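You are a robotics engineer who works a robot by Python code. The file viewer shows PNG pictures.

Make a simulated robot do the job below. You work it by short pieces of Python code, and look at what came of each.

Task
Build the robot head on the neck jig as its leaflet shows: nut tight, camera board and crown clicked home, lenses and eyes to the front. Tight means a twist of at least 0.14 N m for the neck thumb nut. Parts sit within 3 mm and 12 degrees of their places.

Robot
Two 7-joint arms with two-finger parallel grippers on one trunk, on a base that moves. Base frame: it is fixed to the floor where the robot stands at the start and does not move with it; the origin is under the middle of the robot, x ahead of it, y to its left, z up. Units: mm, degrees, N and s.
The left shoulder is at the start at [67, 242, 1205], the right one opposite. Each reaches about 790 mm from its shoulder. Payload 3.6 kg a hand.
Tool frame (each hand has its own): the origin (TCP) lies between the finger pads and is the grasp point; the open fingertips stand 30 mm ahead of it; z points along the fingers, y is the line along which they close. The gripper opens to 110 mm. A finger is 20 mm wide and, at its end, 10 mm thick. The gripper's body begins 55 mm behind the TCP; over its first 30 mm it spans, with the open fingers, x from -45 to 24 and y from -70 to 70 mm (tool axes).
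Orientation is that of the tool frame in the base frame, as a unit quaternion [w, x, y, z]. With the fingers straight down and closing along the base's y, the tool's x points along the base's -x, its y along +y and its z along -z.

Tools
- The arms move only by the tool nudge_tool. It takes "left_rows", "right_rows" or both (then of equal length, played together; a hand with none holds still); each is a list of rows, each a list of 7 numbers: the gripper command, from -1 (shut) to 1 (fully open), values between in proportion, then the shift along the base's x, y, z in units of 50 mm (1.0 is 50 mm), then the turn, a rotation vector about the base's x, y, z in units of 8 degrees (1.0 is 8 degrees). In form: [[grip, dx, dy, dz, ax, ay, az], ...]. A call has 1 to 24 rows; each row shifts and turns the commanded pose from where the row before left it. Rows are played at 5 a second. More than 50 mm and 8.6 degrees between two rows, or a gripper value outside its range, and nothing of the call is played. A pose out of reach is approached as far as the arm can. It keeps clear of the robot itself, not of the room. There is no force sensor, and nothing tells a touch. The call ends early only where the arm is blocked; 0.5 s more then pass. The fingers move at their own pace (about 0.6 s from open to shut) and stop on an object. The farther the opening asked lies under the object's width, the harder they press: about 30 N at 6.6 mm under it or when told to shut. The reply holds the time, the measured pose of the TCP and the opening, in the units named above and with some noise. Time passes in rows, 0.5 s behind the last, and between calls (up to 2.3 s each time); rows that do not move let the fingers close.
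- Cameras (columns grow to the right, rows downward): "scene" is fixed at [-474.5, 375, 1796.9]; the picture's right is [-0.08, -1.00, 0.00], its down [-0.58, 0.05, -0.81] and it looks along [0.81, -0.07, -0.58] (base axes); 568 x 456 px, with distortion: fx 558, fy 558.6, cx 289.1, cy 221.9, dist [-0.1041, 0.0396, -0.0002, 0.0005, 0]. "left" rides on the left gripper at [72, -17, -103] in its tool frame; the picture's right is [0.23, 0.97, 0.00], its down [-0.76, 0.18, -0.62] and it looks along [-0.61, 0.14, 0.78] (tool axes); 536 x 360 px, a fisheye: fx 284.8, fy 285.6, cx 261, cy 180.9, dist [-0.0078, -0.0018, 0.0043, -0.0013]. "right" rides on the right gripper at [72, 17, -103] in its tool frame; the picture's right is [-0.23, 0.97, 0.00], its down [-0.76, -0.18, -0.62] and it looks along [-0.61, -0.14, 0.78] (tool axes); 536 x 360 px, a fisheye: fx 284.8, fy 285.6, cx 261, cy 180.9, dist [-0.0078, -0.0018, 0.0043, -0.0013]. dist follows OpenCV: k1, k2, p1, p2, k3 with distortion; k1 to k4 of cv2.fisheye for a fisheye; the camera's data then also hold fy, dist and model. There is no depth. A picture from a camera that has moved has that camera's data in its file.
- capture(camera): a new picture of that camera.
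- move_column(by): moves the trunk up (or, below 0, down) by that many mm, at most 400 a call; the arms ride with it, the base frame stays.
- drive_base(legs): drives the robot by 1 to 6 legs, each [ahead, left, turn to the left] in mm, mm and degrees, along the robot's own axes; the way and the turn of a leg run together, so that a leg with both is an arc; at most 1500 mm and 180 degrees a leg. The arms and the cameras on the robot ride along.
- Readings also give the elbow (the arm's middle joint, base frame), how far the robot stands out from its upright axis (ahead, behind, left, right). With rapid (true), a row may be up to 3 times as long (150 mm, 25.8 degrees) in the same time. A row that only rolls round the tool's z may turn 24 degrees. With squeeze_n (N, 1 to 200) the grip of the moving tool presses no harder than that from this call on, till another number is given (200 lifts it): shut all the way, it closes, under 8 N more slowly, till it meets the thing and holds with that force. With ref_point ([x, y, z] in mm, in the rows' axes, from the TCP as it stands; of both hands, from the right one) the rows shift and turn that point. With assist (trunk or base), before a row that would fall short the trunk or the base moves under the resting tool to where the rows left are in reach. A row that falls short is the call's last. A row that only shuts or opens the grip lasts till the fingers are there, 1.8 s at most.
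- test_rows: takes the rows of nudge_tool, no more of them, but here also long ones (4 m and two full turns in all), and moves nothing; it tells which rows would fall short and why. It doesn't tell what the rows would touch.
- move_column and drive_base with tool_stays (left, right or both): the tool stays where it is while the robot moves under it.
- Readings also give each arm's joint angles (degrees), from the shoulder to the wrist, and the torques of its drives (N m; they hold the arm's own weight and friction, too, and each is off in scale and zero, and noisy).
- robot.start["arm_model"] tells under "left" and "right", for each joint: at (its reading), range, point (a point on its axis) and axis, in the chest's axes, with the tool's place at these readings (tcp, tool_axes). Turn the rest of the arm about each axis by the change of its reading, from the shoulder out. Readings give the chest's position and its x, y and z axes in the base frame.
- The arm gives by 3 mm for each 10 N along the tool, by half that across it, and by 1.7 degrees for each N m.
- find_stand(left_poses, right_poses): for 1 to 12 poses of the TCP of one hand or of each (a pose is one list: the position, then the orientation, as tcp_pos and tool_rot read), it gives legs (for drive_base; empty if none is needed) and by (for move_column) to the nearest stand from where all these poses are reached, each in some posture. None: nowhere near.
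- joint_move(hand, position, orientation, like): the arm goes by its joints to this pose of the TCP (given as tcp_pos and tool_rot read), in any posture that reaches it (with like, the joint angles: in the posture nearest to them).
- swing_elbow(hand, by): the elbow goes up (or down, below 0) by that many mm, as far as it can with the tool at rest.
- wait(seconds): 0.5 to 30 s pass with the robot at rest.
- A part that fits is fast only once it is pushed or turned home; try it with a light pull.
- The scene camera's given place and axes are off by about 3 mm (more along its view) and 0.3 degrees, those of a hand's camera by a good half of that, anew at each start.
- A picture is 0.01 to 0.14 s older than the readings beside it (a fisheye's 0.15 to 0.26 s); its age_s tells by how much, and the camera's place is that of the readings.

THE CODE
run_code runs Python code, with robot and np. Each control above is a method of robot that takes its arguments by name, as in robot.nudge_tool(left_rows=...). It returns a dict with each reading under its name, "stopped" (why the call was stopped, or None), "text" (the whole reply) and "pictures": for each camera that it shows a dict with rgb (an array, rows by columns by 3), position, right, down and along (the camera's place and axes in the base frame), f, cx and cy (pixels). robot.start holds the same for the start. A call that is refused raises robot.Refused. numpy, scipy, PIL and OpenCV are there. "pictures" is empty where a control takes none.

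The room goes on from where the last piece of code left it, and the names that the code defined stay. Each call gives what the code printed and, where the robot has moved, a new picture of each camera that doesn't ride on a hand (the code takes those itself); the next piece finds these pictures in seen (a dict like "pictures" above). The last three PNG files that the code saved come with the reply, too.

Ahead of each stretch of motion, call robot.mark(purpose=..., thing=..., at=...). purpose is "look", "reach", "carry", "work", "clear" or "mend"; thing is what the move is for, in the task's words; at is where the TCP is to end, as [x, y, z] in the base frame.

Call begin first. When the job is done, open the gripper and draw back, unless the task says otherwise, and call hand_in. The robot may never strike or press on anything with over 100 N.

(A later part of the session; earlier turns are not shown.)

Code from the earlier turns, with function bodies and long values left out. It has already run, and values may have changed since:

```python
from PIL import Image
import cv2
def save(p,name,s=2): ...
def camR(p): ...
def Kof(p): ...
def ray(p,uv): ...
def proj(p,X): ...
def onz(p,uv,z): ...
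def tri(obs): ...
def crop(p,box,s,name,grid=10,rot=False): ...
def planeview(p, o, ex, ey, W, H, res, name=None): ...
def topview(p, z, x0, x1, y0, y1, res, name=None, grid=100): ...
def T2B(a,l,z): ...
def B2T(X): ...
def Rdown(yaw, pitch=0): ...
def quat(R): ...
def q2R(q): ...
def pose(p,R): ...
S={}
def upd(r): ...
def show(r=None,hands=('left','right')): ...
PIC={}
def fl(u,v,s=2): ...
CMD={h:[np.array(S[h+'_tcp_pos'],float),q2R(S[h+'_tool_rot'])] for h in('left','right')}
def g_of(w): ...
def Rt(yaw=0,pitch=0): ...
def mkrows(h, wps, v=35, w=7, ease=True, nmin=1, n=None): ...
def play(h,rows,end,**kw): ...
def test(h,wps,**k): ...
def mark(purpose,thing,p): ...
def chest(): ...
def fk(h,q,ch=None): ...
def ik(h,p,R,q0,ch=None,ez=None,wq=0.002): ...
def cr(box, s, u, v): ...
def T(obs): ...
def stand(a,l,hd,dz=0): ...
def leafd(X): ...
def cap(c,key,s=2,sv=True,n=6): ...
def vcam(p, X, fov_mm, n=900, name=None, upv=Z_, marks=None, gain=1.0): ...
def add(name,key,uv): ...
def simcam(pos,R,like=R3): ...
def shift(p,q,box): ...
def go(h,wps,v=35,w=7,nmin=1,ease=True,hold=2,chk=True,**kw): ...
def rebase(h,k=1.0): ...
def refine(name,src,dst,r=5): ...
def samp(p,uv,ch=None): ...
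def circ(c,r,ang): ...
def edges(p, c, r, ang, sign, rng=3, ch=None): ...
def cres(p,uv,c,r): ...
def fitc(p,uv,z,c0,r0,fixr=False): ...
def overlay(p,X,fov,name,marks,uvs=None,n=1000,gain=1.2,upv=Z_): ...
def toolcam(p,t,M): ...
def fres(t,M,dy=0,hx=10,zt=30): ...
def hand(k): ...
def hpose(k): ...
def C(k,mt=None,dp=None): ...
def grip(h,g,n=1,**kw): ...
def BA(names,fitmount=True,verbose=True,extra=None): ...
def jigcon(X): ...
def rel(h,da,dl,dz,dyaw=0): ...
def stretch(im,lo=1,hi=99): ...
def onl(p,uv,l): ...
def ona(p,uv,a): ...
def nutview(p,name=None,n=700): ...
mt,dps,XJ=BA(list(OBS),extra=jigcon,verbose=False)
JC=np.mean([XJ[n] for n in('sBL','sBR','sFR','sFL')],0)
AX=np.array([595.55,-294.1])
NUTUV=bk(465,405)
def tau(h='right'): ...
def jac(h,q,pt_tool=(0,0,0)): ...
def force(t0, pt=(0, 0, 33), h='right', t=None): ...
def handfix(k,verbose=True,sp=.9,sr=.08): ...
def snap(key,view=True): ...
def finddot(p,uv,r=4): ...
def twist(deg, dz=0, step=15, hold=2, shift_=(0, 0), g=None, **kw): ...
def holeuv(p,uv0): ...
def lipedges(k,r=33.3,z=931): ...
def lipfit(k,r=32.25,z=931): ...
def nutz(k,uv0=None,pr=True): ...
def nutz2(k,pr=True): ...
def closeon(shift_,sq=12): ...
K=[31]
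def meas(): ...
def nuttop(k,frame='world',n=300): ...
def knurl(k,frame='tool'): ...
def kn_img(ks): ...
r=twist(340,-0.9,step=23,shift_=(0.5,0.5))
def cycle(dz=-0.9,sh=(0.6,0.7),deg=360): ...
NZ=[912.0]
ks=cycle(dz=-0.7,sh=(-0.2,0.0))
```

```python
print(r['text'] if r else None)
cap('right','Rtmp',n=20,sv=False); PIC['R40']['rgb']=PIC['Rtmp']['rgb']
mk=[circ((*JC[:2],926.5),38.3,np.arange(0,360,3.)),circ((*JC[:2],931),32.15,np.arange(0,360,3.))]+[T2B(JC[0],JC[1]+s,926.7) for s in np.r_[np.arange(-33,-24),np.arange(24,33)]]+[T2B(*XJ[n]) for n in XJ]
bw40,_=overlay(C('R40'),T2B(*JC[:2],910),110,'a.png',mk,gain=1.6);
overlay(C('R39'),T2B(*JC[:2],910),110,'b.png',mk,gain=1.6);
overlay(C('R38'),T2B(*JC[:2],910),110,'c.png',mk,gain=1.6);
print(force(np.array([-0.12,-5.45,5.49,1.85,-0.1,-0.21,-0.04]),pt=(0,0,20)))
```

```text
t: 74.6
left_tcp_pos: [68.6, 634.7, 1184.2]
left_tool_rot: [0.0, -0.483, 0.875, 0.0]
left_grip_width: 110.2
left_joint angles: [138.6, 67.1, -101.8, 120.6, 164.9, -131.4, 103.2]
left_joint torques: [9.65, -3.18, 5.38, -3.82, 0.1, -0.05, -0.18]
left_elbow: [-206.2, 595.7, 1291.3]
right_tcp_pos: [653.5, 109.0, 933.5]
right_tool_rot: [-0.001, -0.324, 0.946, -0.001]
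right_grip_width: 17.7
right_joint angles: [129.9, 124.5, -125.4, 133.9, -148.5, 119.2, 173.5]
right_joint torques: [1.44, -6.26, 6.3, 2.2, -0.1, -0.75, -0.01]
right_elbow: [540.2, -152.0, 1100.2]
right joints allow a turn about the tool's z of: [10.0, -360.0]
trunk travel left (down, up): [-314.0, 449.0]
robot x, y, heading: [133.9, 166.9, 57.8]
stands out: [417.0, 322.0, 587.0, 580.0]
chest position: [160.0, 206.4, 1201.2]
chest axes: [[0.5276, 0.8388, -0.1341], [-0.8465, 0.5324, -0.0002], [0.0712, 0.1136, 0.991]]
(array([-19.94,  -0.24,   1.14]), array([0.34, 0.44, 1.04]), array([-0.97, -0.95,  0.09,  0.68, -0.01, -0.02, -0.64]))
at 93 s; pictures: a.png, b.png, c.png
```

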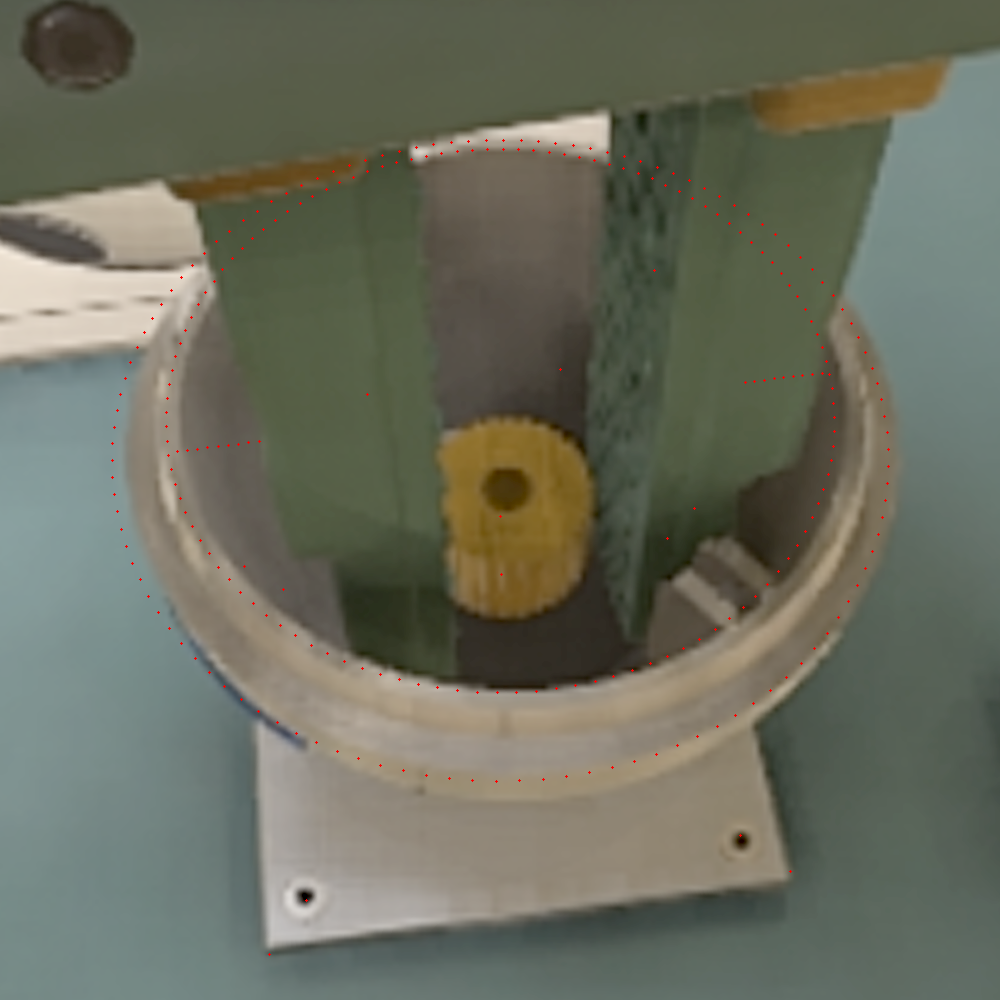

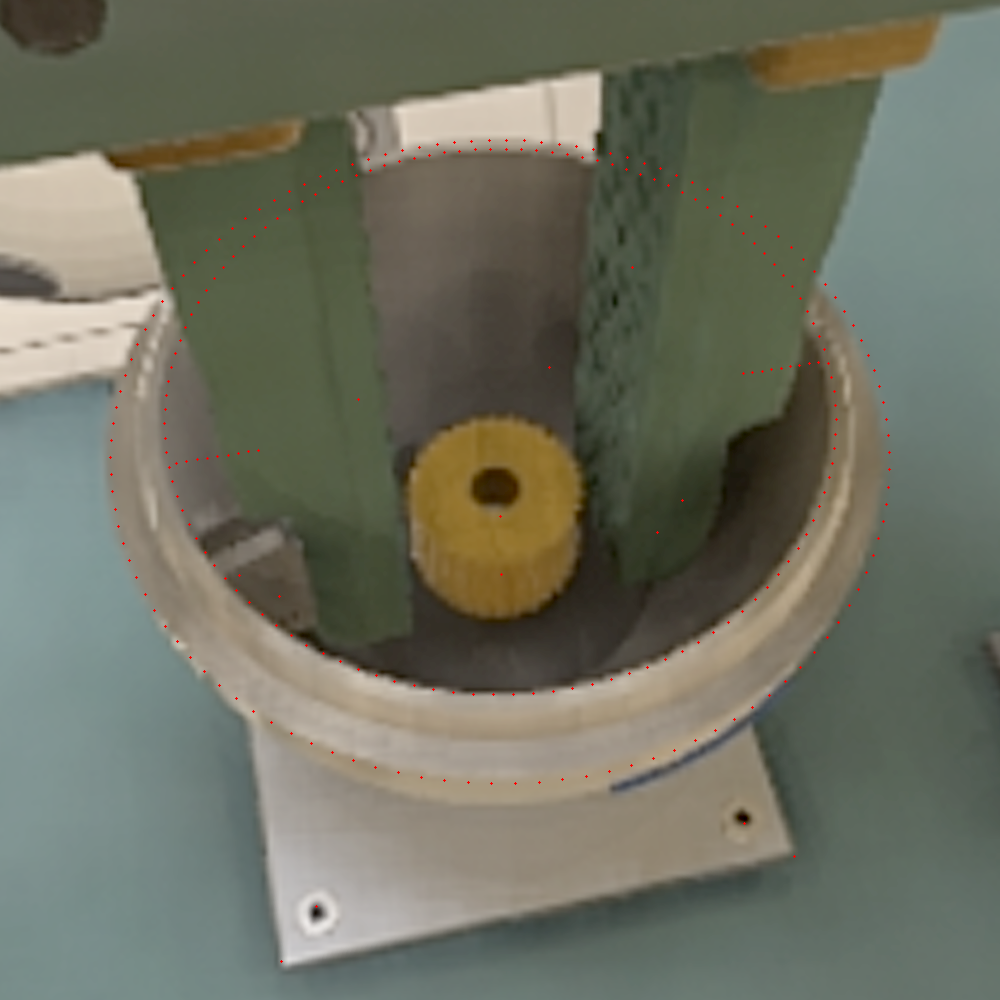

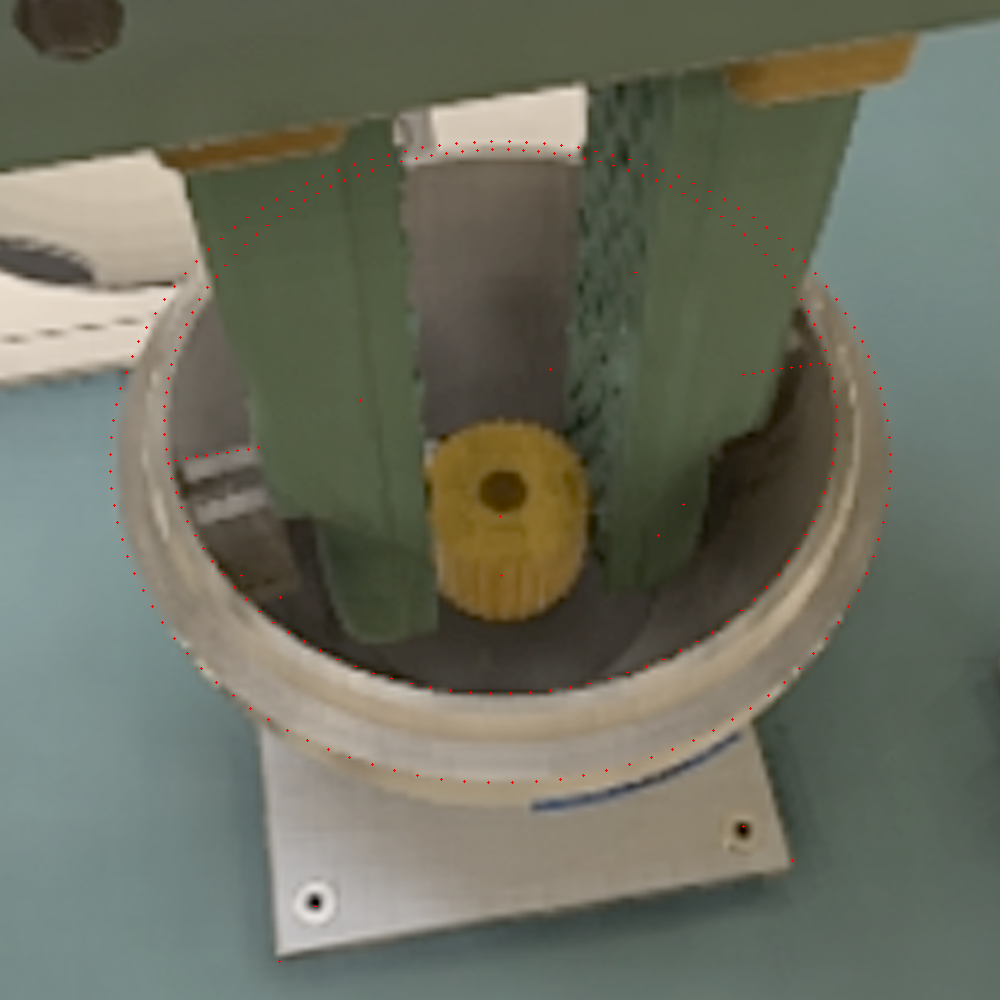

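```python
mark('mend','chin shell',T2B(*AX,934))
r=grip('right',g_of(21.5),n=2,squeeze_n=200)
NUTUV=np.array([260.3,150.5]); k=meas()
overlay(C(k),T2B(*JC[:2],910),110,'a.png',mk,gain=1.6);
```

```text
right T [ 597.6 -295.   933.9] rot [-0.2  0.1  2.3] w 20.9 elbowT [ 346. -440. 1096.] q [131.1, 124.7, -126.4, 133.5, -149.6, 119.9, 172.4] tau [0.82, -5.75, 5.66, 1.65, -0.44, -0.5, -0.07]
t 93.5 base [134.0, 167.1, 57.9] chestT [ 251.   73. 1202.]
R41 dp [-0.55  0.05 -0.28] [ 0.    0.01 -0.02] tcp [ 596.42 -294.48  933.81]
R41 lip [ 595.24 -294.23   32.03] 0.06 uv [261.3  147.62] nut top z 912.25 miss [0.05 0.28] nut in tool [ 1.14  0.36 21.5 ]
R41 ['sFR', 'sFL'] tcp [ 596.42 -294.48  933.77] cmd [ 597.91 -292.85  933.6 ] nut z 911.82 miss [0.02 0.1 ]
at 94 s; pictures: scene, a.png
```

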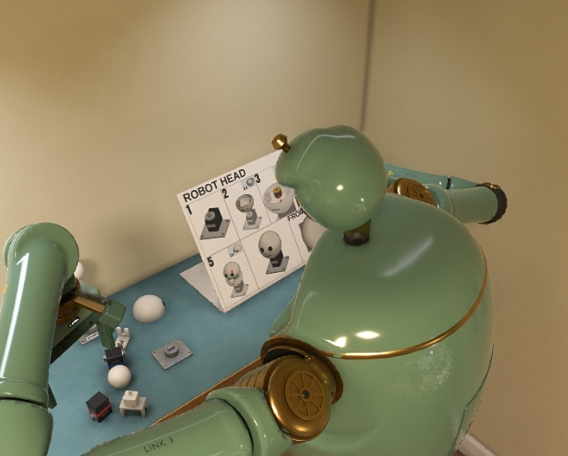

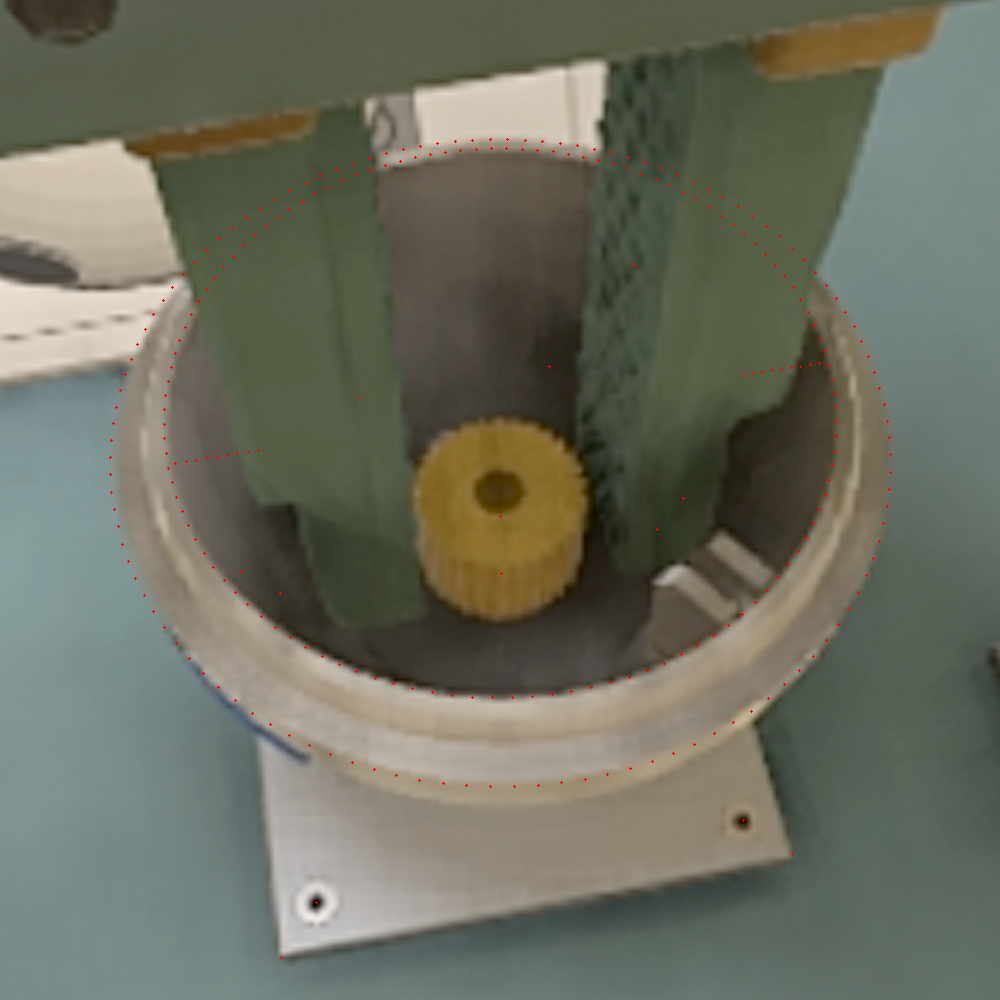

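```python
def mouth(k,pr=True):
    c=C(k); th=np.arange(60,300,.5); best=None
    zs=np.arange(912,924,.5); P=np.array([circ((*AX,z),np.sqrt(38.3**2-(926.5-z)**2),th) for z in zs])
    uv=proj(c,P.reshape(-1,3)).reshape(len(zs),len(th),2); R_=samp(c,uv,[1,0,0]); B_=samp(c,uv,[0,0,1]); G_=samp(c,uv,[0,1,0])
    sc=((B_-G_)/(B_+G_+1)).max(0); o=B2T(c['position']); a0=np.degrees(np.arctan2(o[1]-AX[1],o[0]-AX[0]))%360
    m=(sc>0.085)&(abs(th-a0)<75)
    if m.sum()<5: print(k,'no mouth'); return
    t=th[m]; print(k,'cam',round(a0),'mouth',t.min(),t.max(),'len',t.max()-t.min(),'angle',(t.min()+t.max())/2-180)
for k in ['R21','R22','R24','R26','R27','R28','R29','R30','R31','R32','R33','R35','R36','R37','R38','R39','R40','R41']: mouth(k)
```

```text
R21 no mouth
R22 no mouth
R24 cam 161 mouth 166.5 177.0 len 10.5 angle -8.25
R26 no mouth
R27 cam 192 mouth 176.0 183.5 len 7.5 angle -0.25
R28 cam 193 mouth 152.5 172.5 len 20.0 angle -17.5
R29 cam 192 mouth 169.5 173.0 len 3.5 angle -8.75
R30 no mouth
R31 no mouth
R32 no mouth
R33 no mouth
R35 no mouth
R36 no mouth
R37 no mouth
R38 cam 170 mouth 176.5 178.5 len 2.0 angle -2.5
R39 no mouth
R40 cam 172 mouth 125.0 143.0 len 18.0 angle -46.0
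R41 cam 169 mouth 125.5 137.0 len 11.5 angle -48.75
at 94 s; pictures: none, as the robot has not moved
```

```python
def unroll(k):
    c=C(k); th=np.arange(100,240,.125); zs=np.arange(927,909,-.4); P=np.array([circ((*AX,z),np.sqrt(38.3**2-(926.5-z)**2),th) for z in zs])
    uv=proj(c,P.reshape(-1,3)).reshape(len(zs),len(th),2).astype(np.float32); im=cv2.remap(c['rgb'],uv[...,0],uv[...,1],cv2.INTER_CUBIC).copy()
    cv2.putText(im,k,(2,14),0,.5,(255,0,0),1)
    for t in range(110,240,10): cv2.line(im,((t-100)*8,0),((t-100)*8,5 if t!=180 else 45),(255,0,0),1)
    return im
Image.fromarray(np.vstack([unroll(k) for k in ['R21','R22','R24','R26','R27','R28','R29','R30','R31','R32','R33','R35','R36','R37','R38','R39','R40','R41']])).save('a.png')
```

```text
at 94 s; pictures: a.png
```

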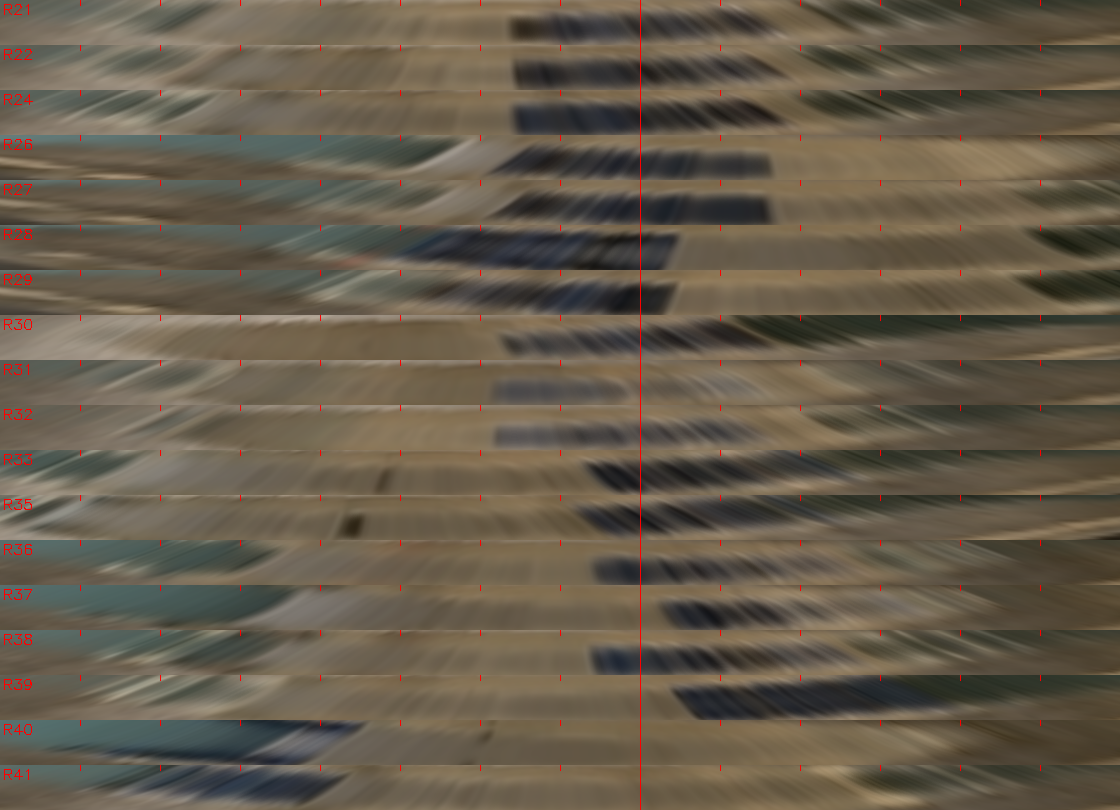

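```python
mark('work','neck thumb nut',T2B(*AX,934))
r=twist(-65,0,step=16,hold=1,shift_=(-0.8,0.7)); ka=meas(); T1=tau().copy()
closeon((0,0,0)); 
r=twist(20,0,step=10,hold=1); kb=meas()
r=twist(5,0,step=10,hold=1); kc=meas()
kn_img([ka,kb,kc]); overlay(C(kc),T2B(*JC[:2],910),110,'b.png',mk,gain=1.6);
```

```text
right T [ 595.  -294.   933.9] rot [-0.  -0.1 67.8] w 20.8 elbowT [ 354. -455. 1144.] q [116.6, 120.1, -118.7, 133.9, -139.0, 106.4, 116.9] tau [0.13, -4.09, 5.25, 1.67, 0.16, -0.24, -0.07]
t 95.0 base [133.9, 167.0, 57.9] chestT [ 250.   75. 1202.]
R42 dp [-1.4  -0.55  0.07] [-0.03  0.03 -0.17] tcp [ 593.72 -295.05  933.81]
R42 lip [ 593.77 -295.22   32.07] 0.09 uv [261.46 151.09] nut top z 913.84 miss [-0.47  0.33] nut in tool [ 0.15 -0.08 19.93]
R42 ['sBR', 'sFR'] tcp [ 593.64 -295.1   934.05] cmd [ 597.11 -292.15  933.6 ] nut z 910.92 miss [-1.16  0.82]
right T [ 594.8 -293.7  933.6] rot [ 0.1  0.2 67.8] w 18.0 elbowT [ 356. -454. 1141.] q [116.5, 120.0, -118.7, 133.9, -139.0, 106.5, 117.0] tau [0.62, -4.12, 7.22, 0.85, -0.43, -0.21, 0.08]
t 95.7 base [133.9, 167.0, 57.9] chestT [ 250.   75. 1202.]
right T [ 595.1 -295.8  933.3] rot [-0.2  0.3 47.7] w 18.1 elbowT [ 351. -449. 1131.] q [120.7, 121.3, -120.9, 133.9, -141.8, 110.4, 134.3] tau [1.03, -4.75, 7.39, 2.06, -0.39, -0.8, -0.11]
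t 96.6 base [133.9, 166.9, 57.8] chestT [ 250.   74. 1200.]
R43 dp [-0.55 -0.57 -0.83] [-0.04 -0.03  0.17] tcp [ 593.99 -296.05  932.41]
R43 lip [ 594.76 -295.86   31.83] 0.07 uv [261.56 153.95] nut top z 913.43 miss [-0.44  0.62] nut in tool [-0.77 -0.44 18.81]
R43 ['sFR', 'sFL'] tcp [ 594.03 -296.02  932.21] cmd [ 597.11 -292.15  933.6 ] nut z 910.9 miss [ 0.12 -0.18]
right T [ 594.6 -293.8  933.4] rot [-0.   0.4 42.8] w 18.3 elbowT [ 349. -450. 1128.] q [121.5, 121.5, -121.3, 133.8, -142.0, 111.1, 138.9] tau [0.12, -4.54, 7.19, 1.11, -0.49, -0.56, -0.14]
t 97.3 base [133.9, 167.0, 57.9] chestT [ 251.   74. 1200.]
R44 dp [-0.07 -1.34  0.03] [-0.03 -0.02  0.08] tcp [ 594.4  -294.98  933.53]
R44 lip [ 595.72 -294.99   32.17] 0.06 uv [260.8  152.59] nut top z 912.81 miss [-0.42  0.72] nut in tool [-1.1  -0.97 20.73]
R44 ['sFR', 'sFL'] tcp [ 594.37 -295.03  933.63] cmd [ 597.11 -292.15  933.6 ] nut z 912.36 miss [ 0.03 -0.05]
at 97 s; pictures: scene, a.png, b.png
```

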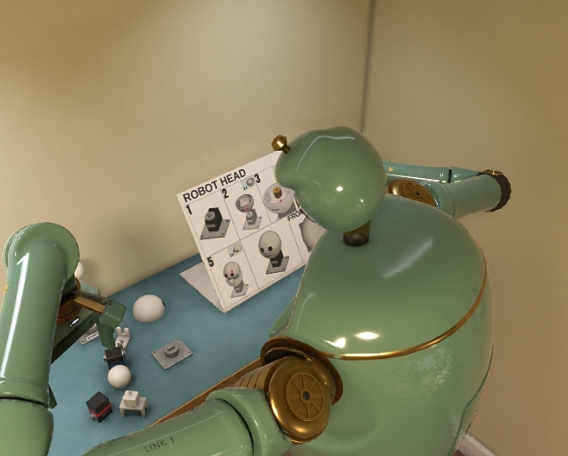

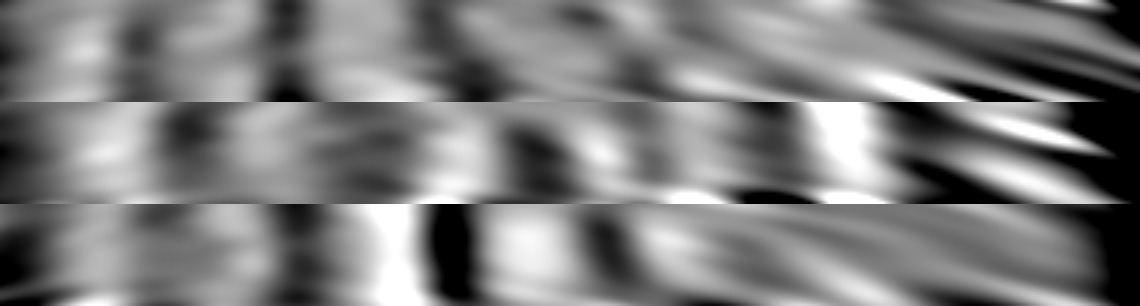

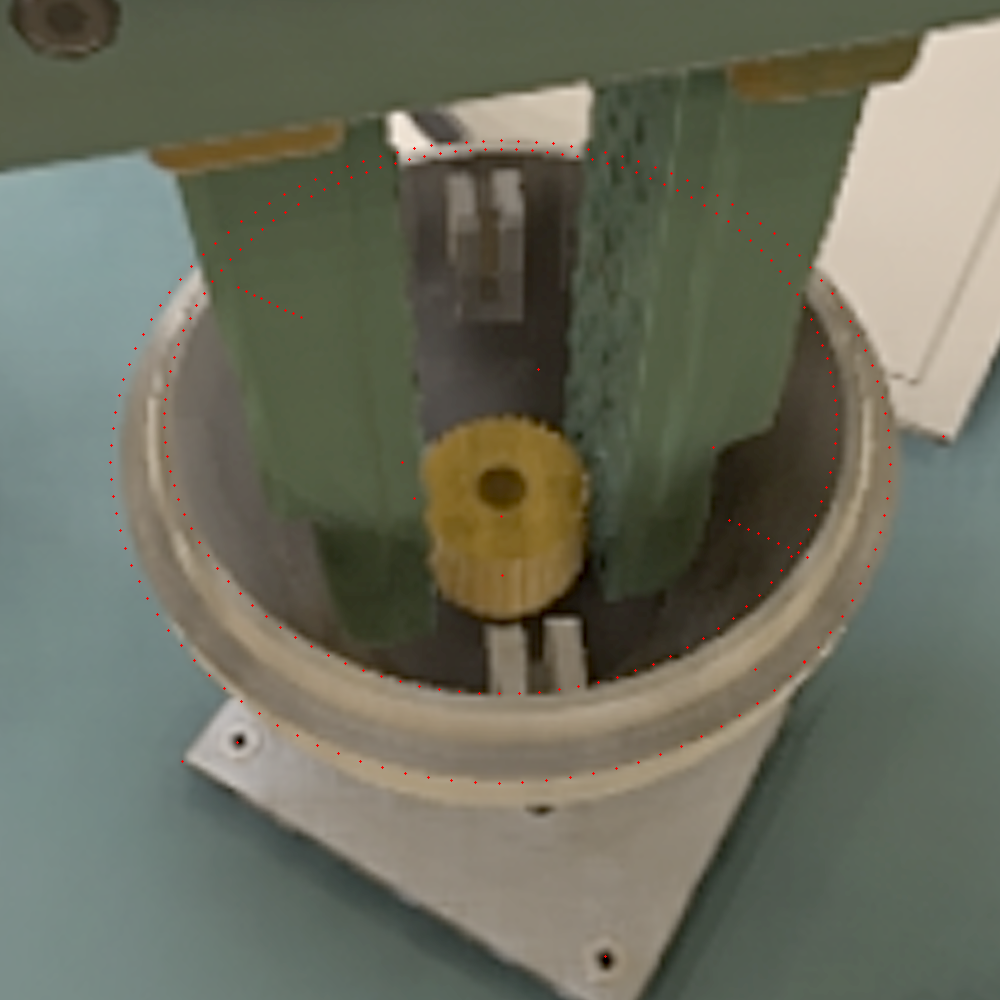

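```python
out=[]
for k,ctr,zr in [('R5',(746,-432),879),('R6',(745.5,-431.4),879),('R9',(656.6,-414.1),879),('R16',tuple(AX),926.5)]:
    c=C(k); o=B2T(c['position']); a0=np.degrees(np.arctan2(o[1]-ctr[1],o[0]-ctr[0])); zl=zr+4.5
    ang=a0+np.arange(-100,101,3.)
    e=edges(c,(*ctr,zl),32.2,ang,+1,rng=4); x,_=fitc(c,e,zl,ctr,32.2); e=edges(c,(*x[:2],zl),x[2],ang,+1,rng=1.2)
    zs=np.arange(zl-4,zl+6,.25); fits=[fitc(c,e,z,ctr,32.2)[0] for z in zs]; i=np.argmin([abs(f[2]-32.15) for f in fits]); zl=zs[i]; x=fits[i]; print(k,'lip',x,zl)
    mk_=[T2B(x[0],x[1],zl-d) for d in np.arange(28,40.1,2)]+[circ((x[0],x[1],zl-34.5),17.5,np.arange(0,360,6.))]
    bk_,fw_,im=vcam(c,T2B(x[0],x[1],zl-33),44,700,None); im=stretch(im,3,90).copy()
    for m in mk_:
        for u,v in fw_(m): cv2.circle(im,(int(round(u)),int(round(v))),2,(255,0,0),-1)
    out.append(im)
Image.fromarray(np.vstack([np.hstack(out[:2]),np.hstack(out[2:])])).save('a.png')
```

```text
R5 lip [ 745.15 -431.33   32.13] 886.25
R6 lip [ 745.03 -430.72   32.16] 885.5
R9 lip [ 656.64 -412.71   32.13] 886.25
R16 lip [ 595.48 -294.63   32.14] 931.25
at 97 s; pictures: a.png
```

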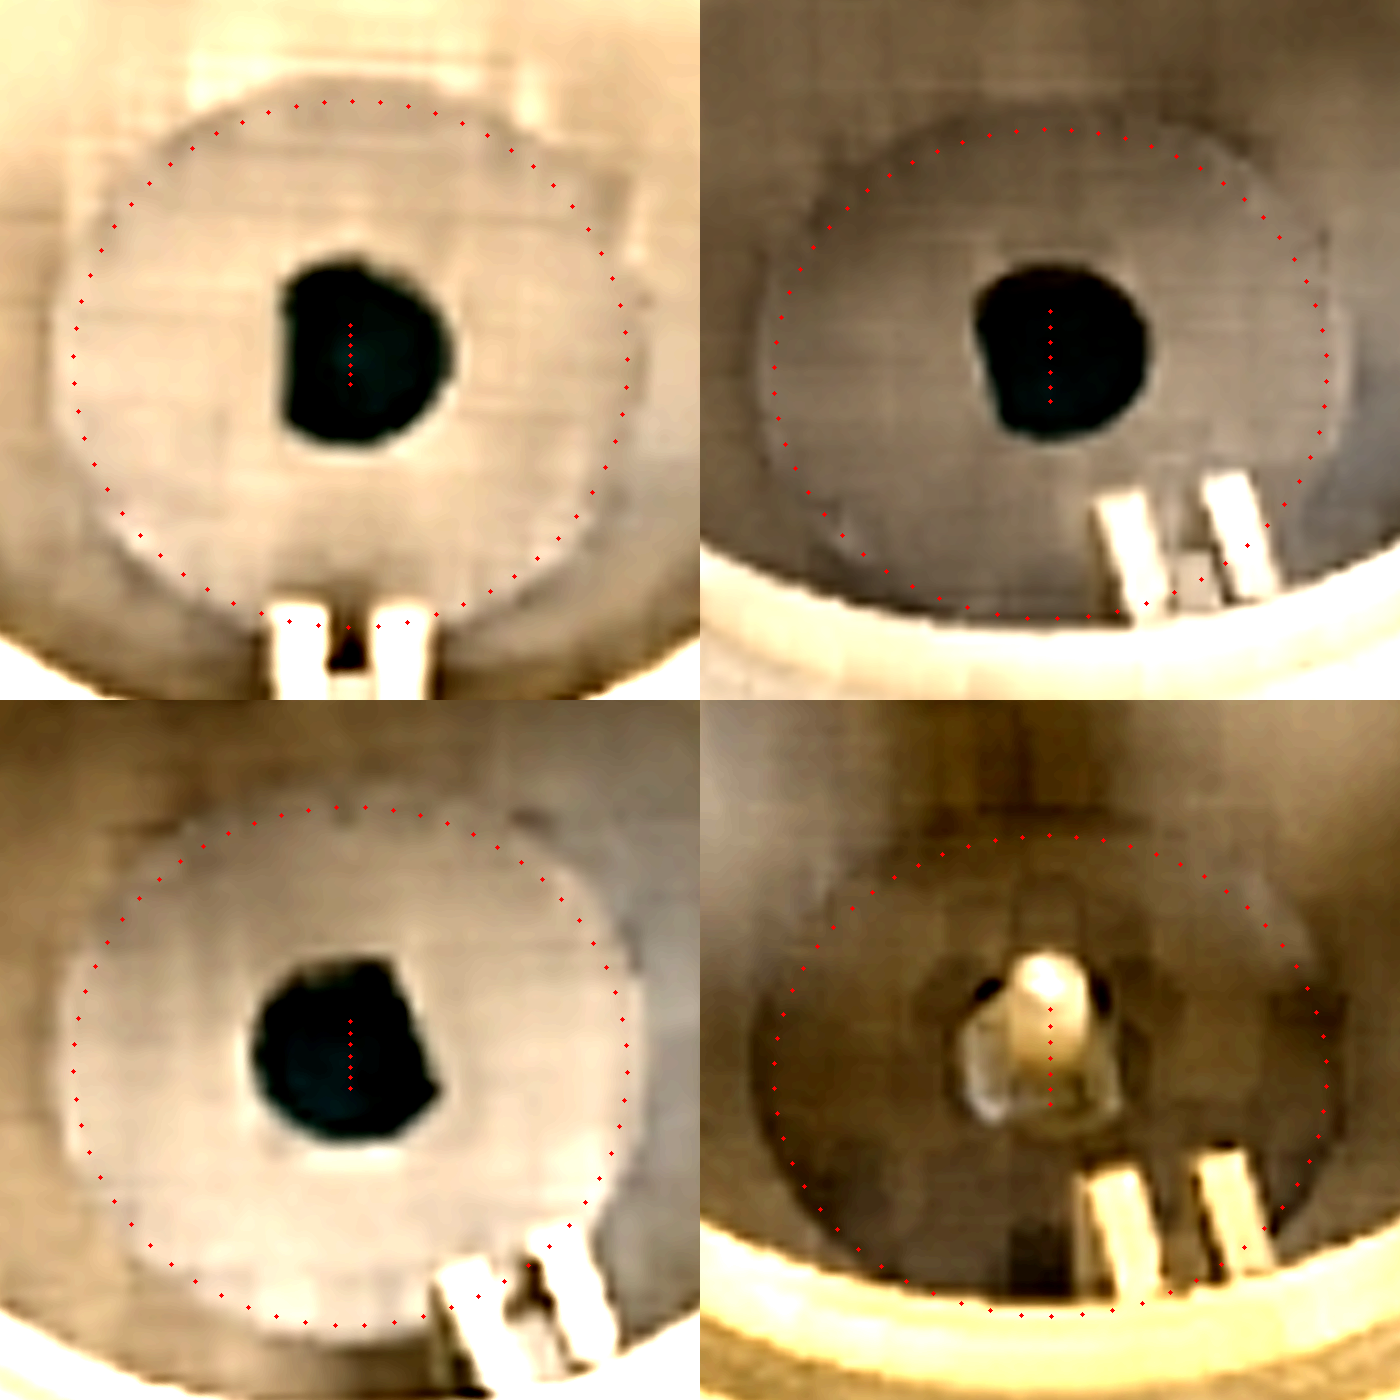

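```python
mark('mend','chin shell',T2B(*AX,933))
r=grip('right',g_of(22.5),squeeze_n=200)
pc=B2T(CMD['right'][0]); CO=np.array([597.6,-293.0])  # commanded place that gives the axis
r=go('right',[(T2B(*CO,952),CMD['right'][1],g_of(22.5)),(T2B(*CO,968),Rt(38),g_of(22.5))],v=16,hold=0)
r=go('right',[(T2B(*CO,970),Rt(37),g_of(94))],nmin=1,hold=2)
k=meas2=None
K[0]+=1; k='R%d'%K[0]; c=snap(k); print(lipfit(k))
bw,_=overlay(c,T2B(*JC[:2],910),110,'a.png',mk,gain=1.6);
```

```text
right T [ 595.8 -294.9  934.8] rot [ 0.   0.1 43.1] w 21.8 elbowT [ 350. -447. 1130.] q [121.4, 121.6, -121.0, 133.9, -142.0, 110.9, 138.7] tau [0.36, -3.93, 6.37, 1.46, -0.18, -0.2, -0.02]
t 97.9 base [133.9, 167.0, 57.9] chestT [ 252.   74. 1201.]
right T [ 595.4 -295.   969.6] rot [-0.  -0.1 37.9] w 22.6 elbowT [ 352. -449. 1138.] q [121.2, 121.0, -115.7, 134.7, -141.0, 116.5, 141.0] tau [-0.07, -4.81, 6.47, 1.28, 0.11, 0.1, -0.07]
t 99.2 base [133.9, 167.0, 57.9] chestT [ 249.   73. 1210.]
 err T [-2.19 -2.03  1.6 ] 4 rows
right T [ 596.7 -296.2  969.8] rot [-0.1 -0.1 37.1] w 94.0 elbowT [ 353. -448. 1140.] q [121.2, 120.9, -115.5, 134.6, -141.0, 116.7, 141.7] tau [0.6, -5.03, 6.31, 1.49, 0.03, -0.01, -0.06]
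t 99.8 base [133.9, 167.0, 57.9] chestT [ 248.   73. 1210.]
 err T [-0.93 -3.19 -0.2 ] 3 rows
R45 dp [-1.1   0.04  0.77] [-0.    0.02 -0.02] tcp [ 595.71 -295.87  970.04]
(array([ 595.51, -294.64]), np.float64(0.11288296714219115), np.float64(32.51443663722513))
at 100 s; pictures: scene, a.png
```

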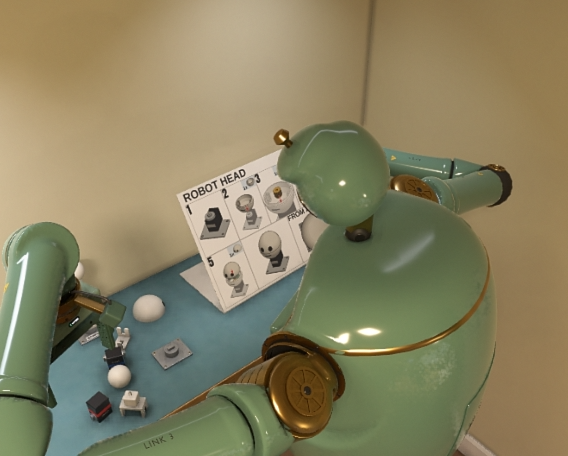

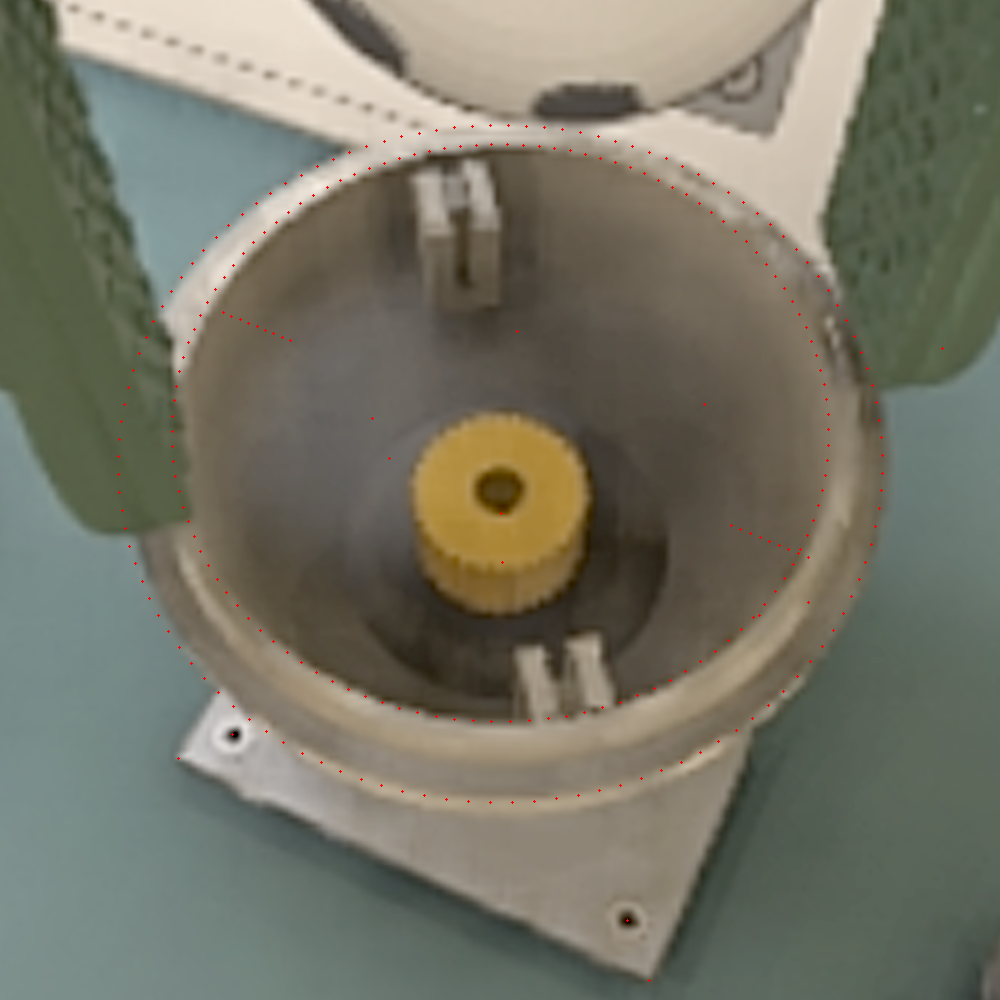

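```python
def slothead(c,bw,near,far,z=926.7):
    pn=B2T(onz(c,[bw(*x) for x in near],z)); pf=B2T(onz(c,[bw(*x) for x in far],z)); d=pf.mean(0)-pn.mean(0); return np.degrees(np.arctan2(d[1],d[0])),(pf.mean(0)+pn.mean(0))/2
hd,mid=slothead(c,bw,[(558,641),(572,705)],[(464,230),(453,170)]); print(hd,mid)
cur=B2T(c['tcp']); d=np.array([595.9,-294.8])-cur[:2]
r=go('right',[(CMD['right'][0]+T2B(d[0],d[1],-18),Rt(hd)),(CMD['right'][0]+T2B(d[0],d[1],-37),Rt(hd),g_of(88))],v=18,hold=0)
r=grip('right',-1,squeeze_n=20)
def bowlshot():
    K[0]+=1; k='R%d'%K[0]; c=snap(k); bw,fw,im=vcam(c,T2B(*JC[:2],910),110,800,None,marks=mk,gain=1.6); return k,c,bw,im
ka,c,bw,ima=bowlshot(); T1=tau().copy()
r=twist(-15,0,step=5,hold=1); kb,c,bw,imb=bowlshot(); print(force(T1,pt=(0,0,6)))
Image.fromarray(np.hstack([ima,imb])).save('a.png')
```

```text
36.45284801536354 [ 596.69 -294.41  926.7 ]
right T [ 596.2 -294.1  932.1] rot [ 0.   0.1 36.5] w 88.1 elbowT [ 352. -446. 1127.] q [123.5, 121.5, -124.7, 132.9, -143.6, 110.3, 145.3] tau [0.76, -5.13, 6.01, 2.06, -0.02, -0.06, -0.04]
t 101.0 base [133.9, 167.0, 57.9] chestT [ 250.   73. 1208.]
 err T [-1.6  -2.19 -0.9 ] 4 rows
right T [ 596.5 -294.4  930.9] rot [-0.   0.3 36.5] w 76.0 elbowT [ 353. -448. 1131.] q [123.6, 121.4, -125.0, 132.9, -143.6, 110.3, 145.4] tau [0.91, -6.1, 6.99, 1.89, -0.05, -0.16, -0.05]
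t 101.9 base [133.9, 167.0, 57.8] chestT [ 250.   72. 1208.]
R46 dp [-0.65  0.34  0.3 ] [ 0.01  0.01 -0.03] tcp [ 596.09 -294.41  931.14]
right T [ 596.6 -293.3  932.9] rot [ 0.1 -0.  51. ] w 73.8 elbowT [ 352. -446. 1139.] q [119.6, 120.2, -122.6, 132.8, -140.7, 106.6, 133.1] tau [0.12, -4.7, 7.06, 0.72, -0.82, -0.35, -0.39]
t 103.3 base [133.9, 167.0, 57.9] chestT [ 250.   73. 1208.]
R47 dp [-0.3  -0.96 -0.16] [-0.01 -0.    0.  ] tcp [ 595.86 -294.4   932.53]
(array([-1.27,  4.  ,  2.87]), array([0.33, 0.42, 1.07]), array([ 0.23, -0.89, -0.17, -0.31, -0.  ,  0.02,  0.34]))
at 103 s; pictures: scene, a.png
```

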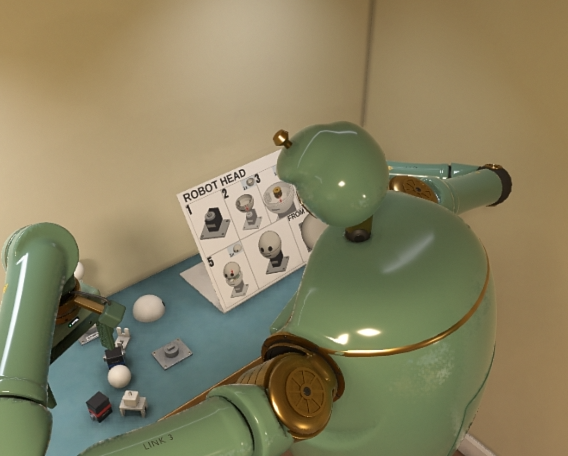

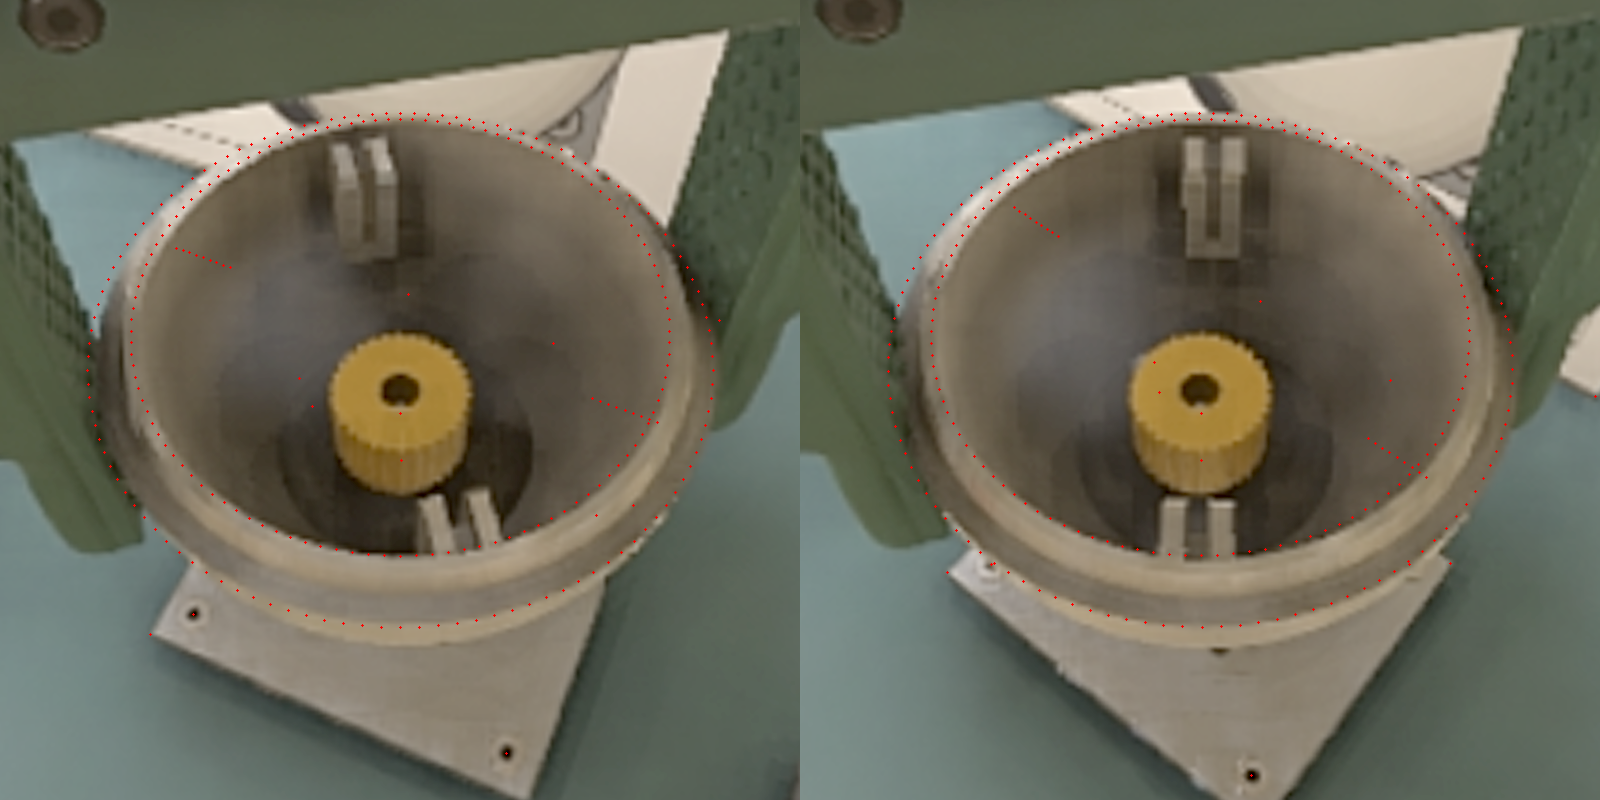

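```python
def bowlang(c):
    # heading of the slot line from the far post's two bright tops
    o=B2T(c['position']); ctr=AX; best=[]
    a0=np.degrees(np.arctan2(ctr[1]-o[1],ctr[0]-o[0]))
    th=np.arange(a0-50,a0+50,.25); out=[]
    for off in (0,180):
        P=np.array([circ((*ctr,926.7),r_,th+off) for r_ in (25.5,26.5,27.5)]); v=samp(c,proj(c,P.reshape(-1,3)).reshape(3,-1,2)).mean(0)
        t=np.arange(-14,14.1,.25); ker=((abs(t)>3.4)&(abs(t)<8.6))*1.; ker-=ker.mean(); s=np.convolve(v/v.mean(),ker,'same'); s[:56]=s[-56:]=-1e9
        out.append(th[s.argmax()])
    return out
print(bowlang(C(ka)),bowlang(C(kb)))
r=twist(-6,0,step=3,hold=1); kc,c,bw,imc=bowlshot(); print(force(T1,pt=(0,0,6)),bowlang(c))
Image.fromarray(np.hstack([imb,imc])).save('a.png')
```

```text
[np.float64(34.49204023900646), np.float64(38.24204023900646)] [np.float64(35.21867558031276), np.float64(37.71867558031276)]
right T [ 596.7 -293.1  932. ] rot [ 0.3  0.  56. ] w 74.5 elbowT [ 352. -450. 1140.] q [119.8, 120.1, -123.1, 132.7, -140.7, 106.4, 128.4] tau [-0.96, -4.54, 6.74, 0.86, -1.07, -0.28, -0.97]
t 104.4 base [133.9, 167.0, 57.9] chestT [ 249.   73. 1210.]
R48 dp [-0.58  0.05  0.64] [-0.   -0.    0.02] tcp [ 596.16 -293.37  932.63]
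(array([-0.94,  5.68,  4.55]), array([0.33, 0.43, 1.07]), array([ 0.76, -0.65, -0.22, -1.02,  0.03,  0.03,  0.92])) [np.float64(37.36597444237116), np.float64(37.86597444237116)]
at 104 s; pictures: scene, a.png
```

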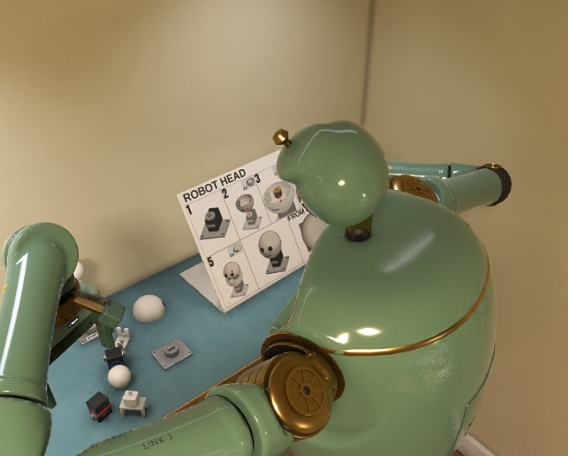

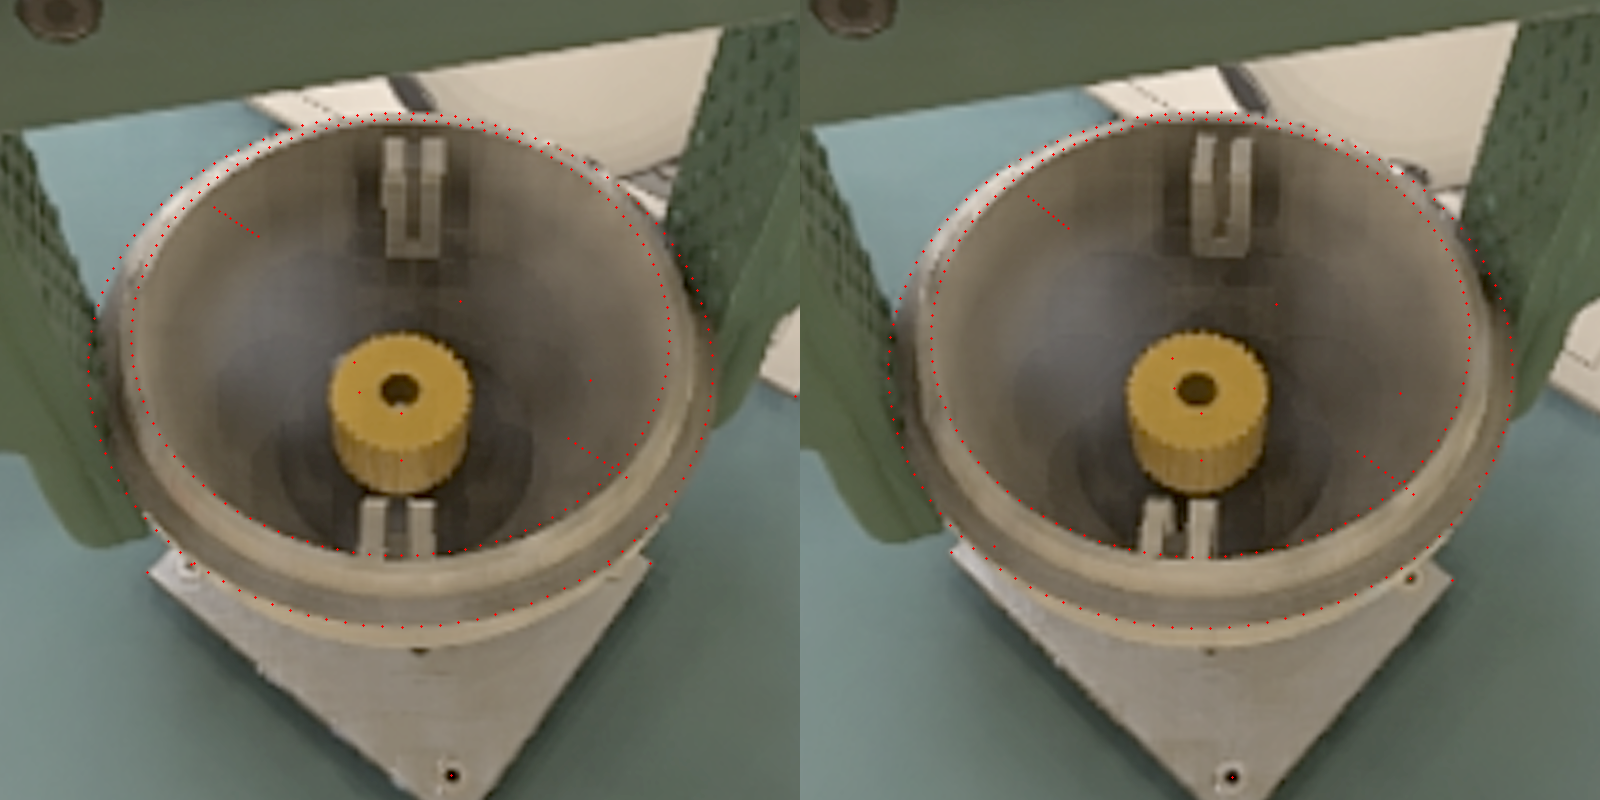

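```python
r=twist(5,0,step=5,hold=0,g=-1)
r=grip('right',g_of(90),squeeze_n=200)
pc=B2T(CMD['right'][0]); print(pc)
mark('mend','neck thumb nut',T2B(*AX,934))
CO=pc[:2]+np.array([-0.5,0.2])
r=go('right',[(T2B(*pc[:2],966),Rt(38),g_of(90)),(T2B(*CO,970),Rt(25),g_of(60)),(T2B(*CO,970),Rt(10),g_of(23.5))],v=18,w=8,hold=2)
K[0]+=1; k='R%d'%K[0]; c=snap(k); cur=B2T(c['tcp']); d=AX-cur[:2]; print(d,S['right_grip_width'])
if S['right_grip_width']<25:
    r=go('right',[rel('right',d[0],d[1],-12),rel('right',d[0],d[1],934-cur[2])],v=14,hold=2)
    ka=meas(); T1=tau().copy(); overlay(C(ka),T2B(*JC[:2],910),110,'b.png',mk,gain=1.6);
```

```text
right T [ 595.9 -294.4  932. ] rot [ 0.3  0.  53.4] w 73.7 elbowT [ 353. -451. 1153.] q [116.2, 119.4, -119.9, 133.1, -138.6, 104.6, 132.3] tau [1.28, -3.87, 6.77, 0.75, -0.55, -0.38, 0.26]
t 105.1 base [133.9, 166.8, 57.8] chestT [ 250.   73. 1206.]
right T [ 597.2 -293.   932.3] rot [ 0.2 -0.1 52.4] w 89.7 elbowT [ 355. -450. 1149.] q [116.3, 119.5, -119.9, 133.0, -138.6, 104.8, 133.0] tau [0.81, -4.02, 6.25, 1.58, 0.04, -0.06, -0.02]
t 106.0 base [133.9, 167.0, 57.9] chestT [ 250.   73. 1206.]
[ 597.79 -291.93  933.  ]
right T [ 595.  -293.2  968.7] rot [-0.1 -0.2  9.8] w 23.9 elbowT [ 353. -449. 1133.] q [121.7, 121.2, -114.7, 135.3, -141.1, 118.1, 168.5] tau [0.56, -4.27, 6.3, 1.56, 0.02, -0.05, -0.08]
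t 107.9 base [133.9, 167.0, 57.9] chestT [ 249.   73. 1205.]
 err T [-2.31 -1.51 -1.3 ] 9 rows
R49 dp [-0.16  0.06 -0.43] [-0.01 -0.    0.03] tcp [ 595.76 -293.8   968.29]
[-0.21 -0.3 ] 23.9
right T [ 595.2 -294.3  935.9] rot [-0.1 -0.2 10. ] w 23.9 elbowT [ 347. -446. 1128.] q [124.2, 122.3, -123.8, 133.4, -144.1, 112.0, 170.4] tau [-0.23, -5.04, 5.46, 1.77, -0.15, 0.0, -0.01]
t 109.2 base [133.9, 167.0, 57.9] chestT [ 249.   74. 1207.]
 err T [-1.86 -2.24  0.19] 6 rows
R50 dp [-0.36 -0.47  0.03] [-0.01 -0.    0.02] tcp [ 594.86 -295.07  935.41]
R50 lip [ 595.56 -294.36   32.19] 0.05 uv [262.72 148.78] nut top z 912.22 miss [0.01 0.35] nut in tool [-0.73  0.61 23.21]
R50 ['sFR', 'sFL'] tcp [ 594.84 -295.08  935.45] cmd [ 597.08 -292.04  935.71] nut z 912.23 miss [0.   0.08]
at 109 s; pictures: scene, b.png
```

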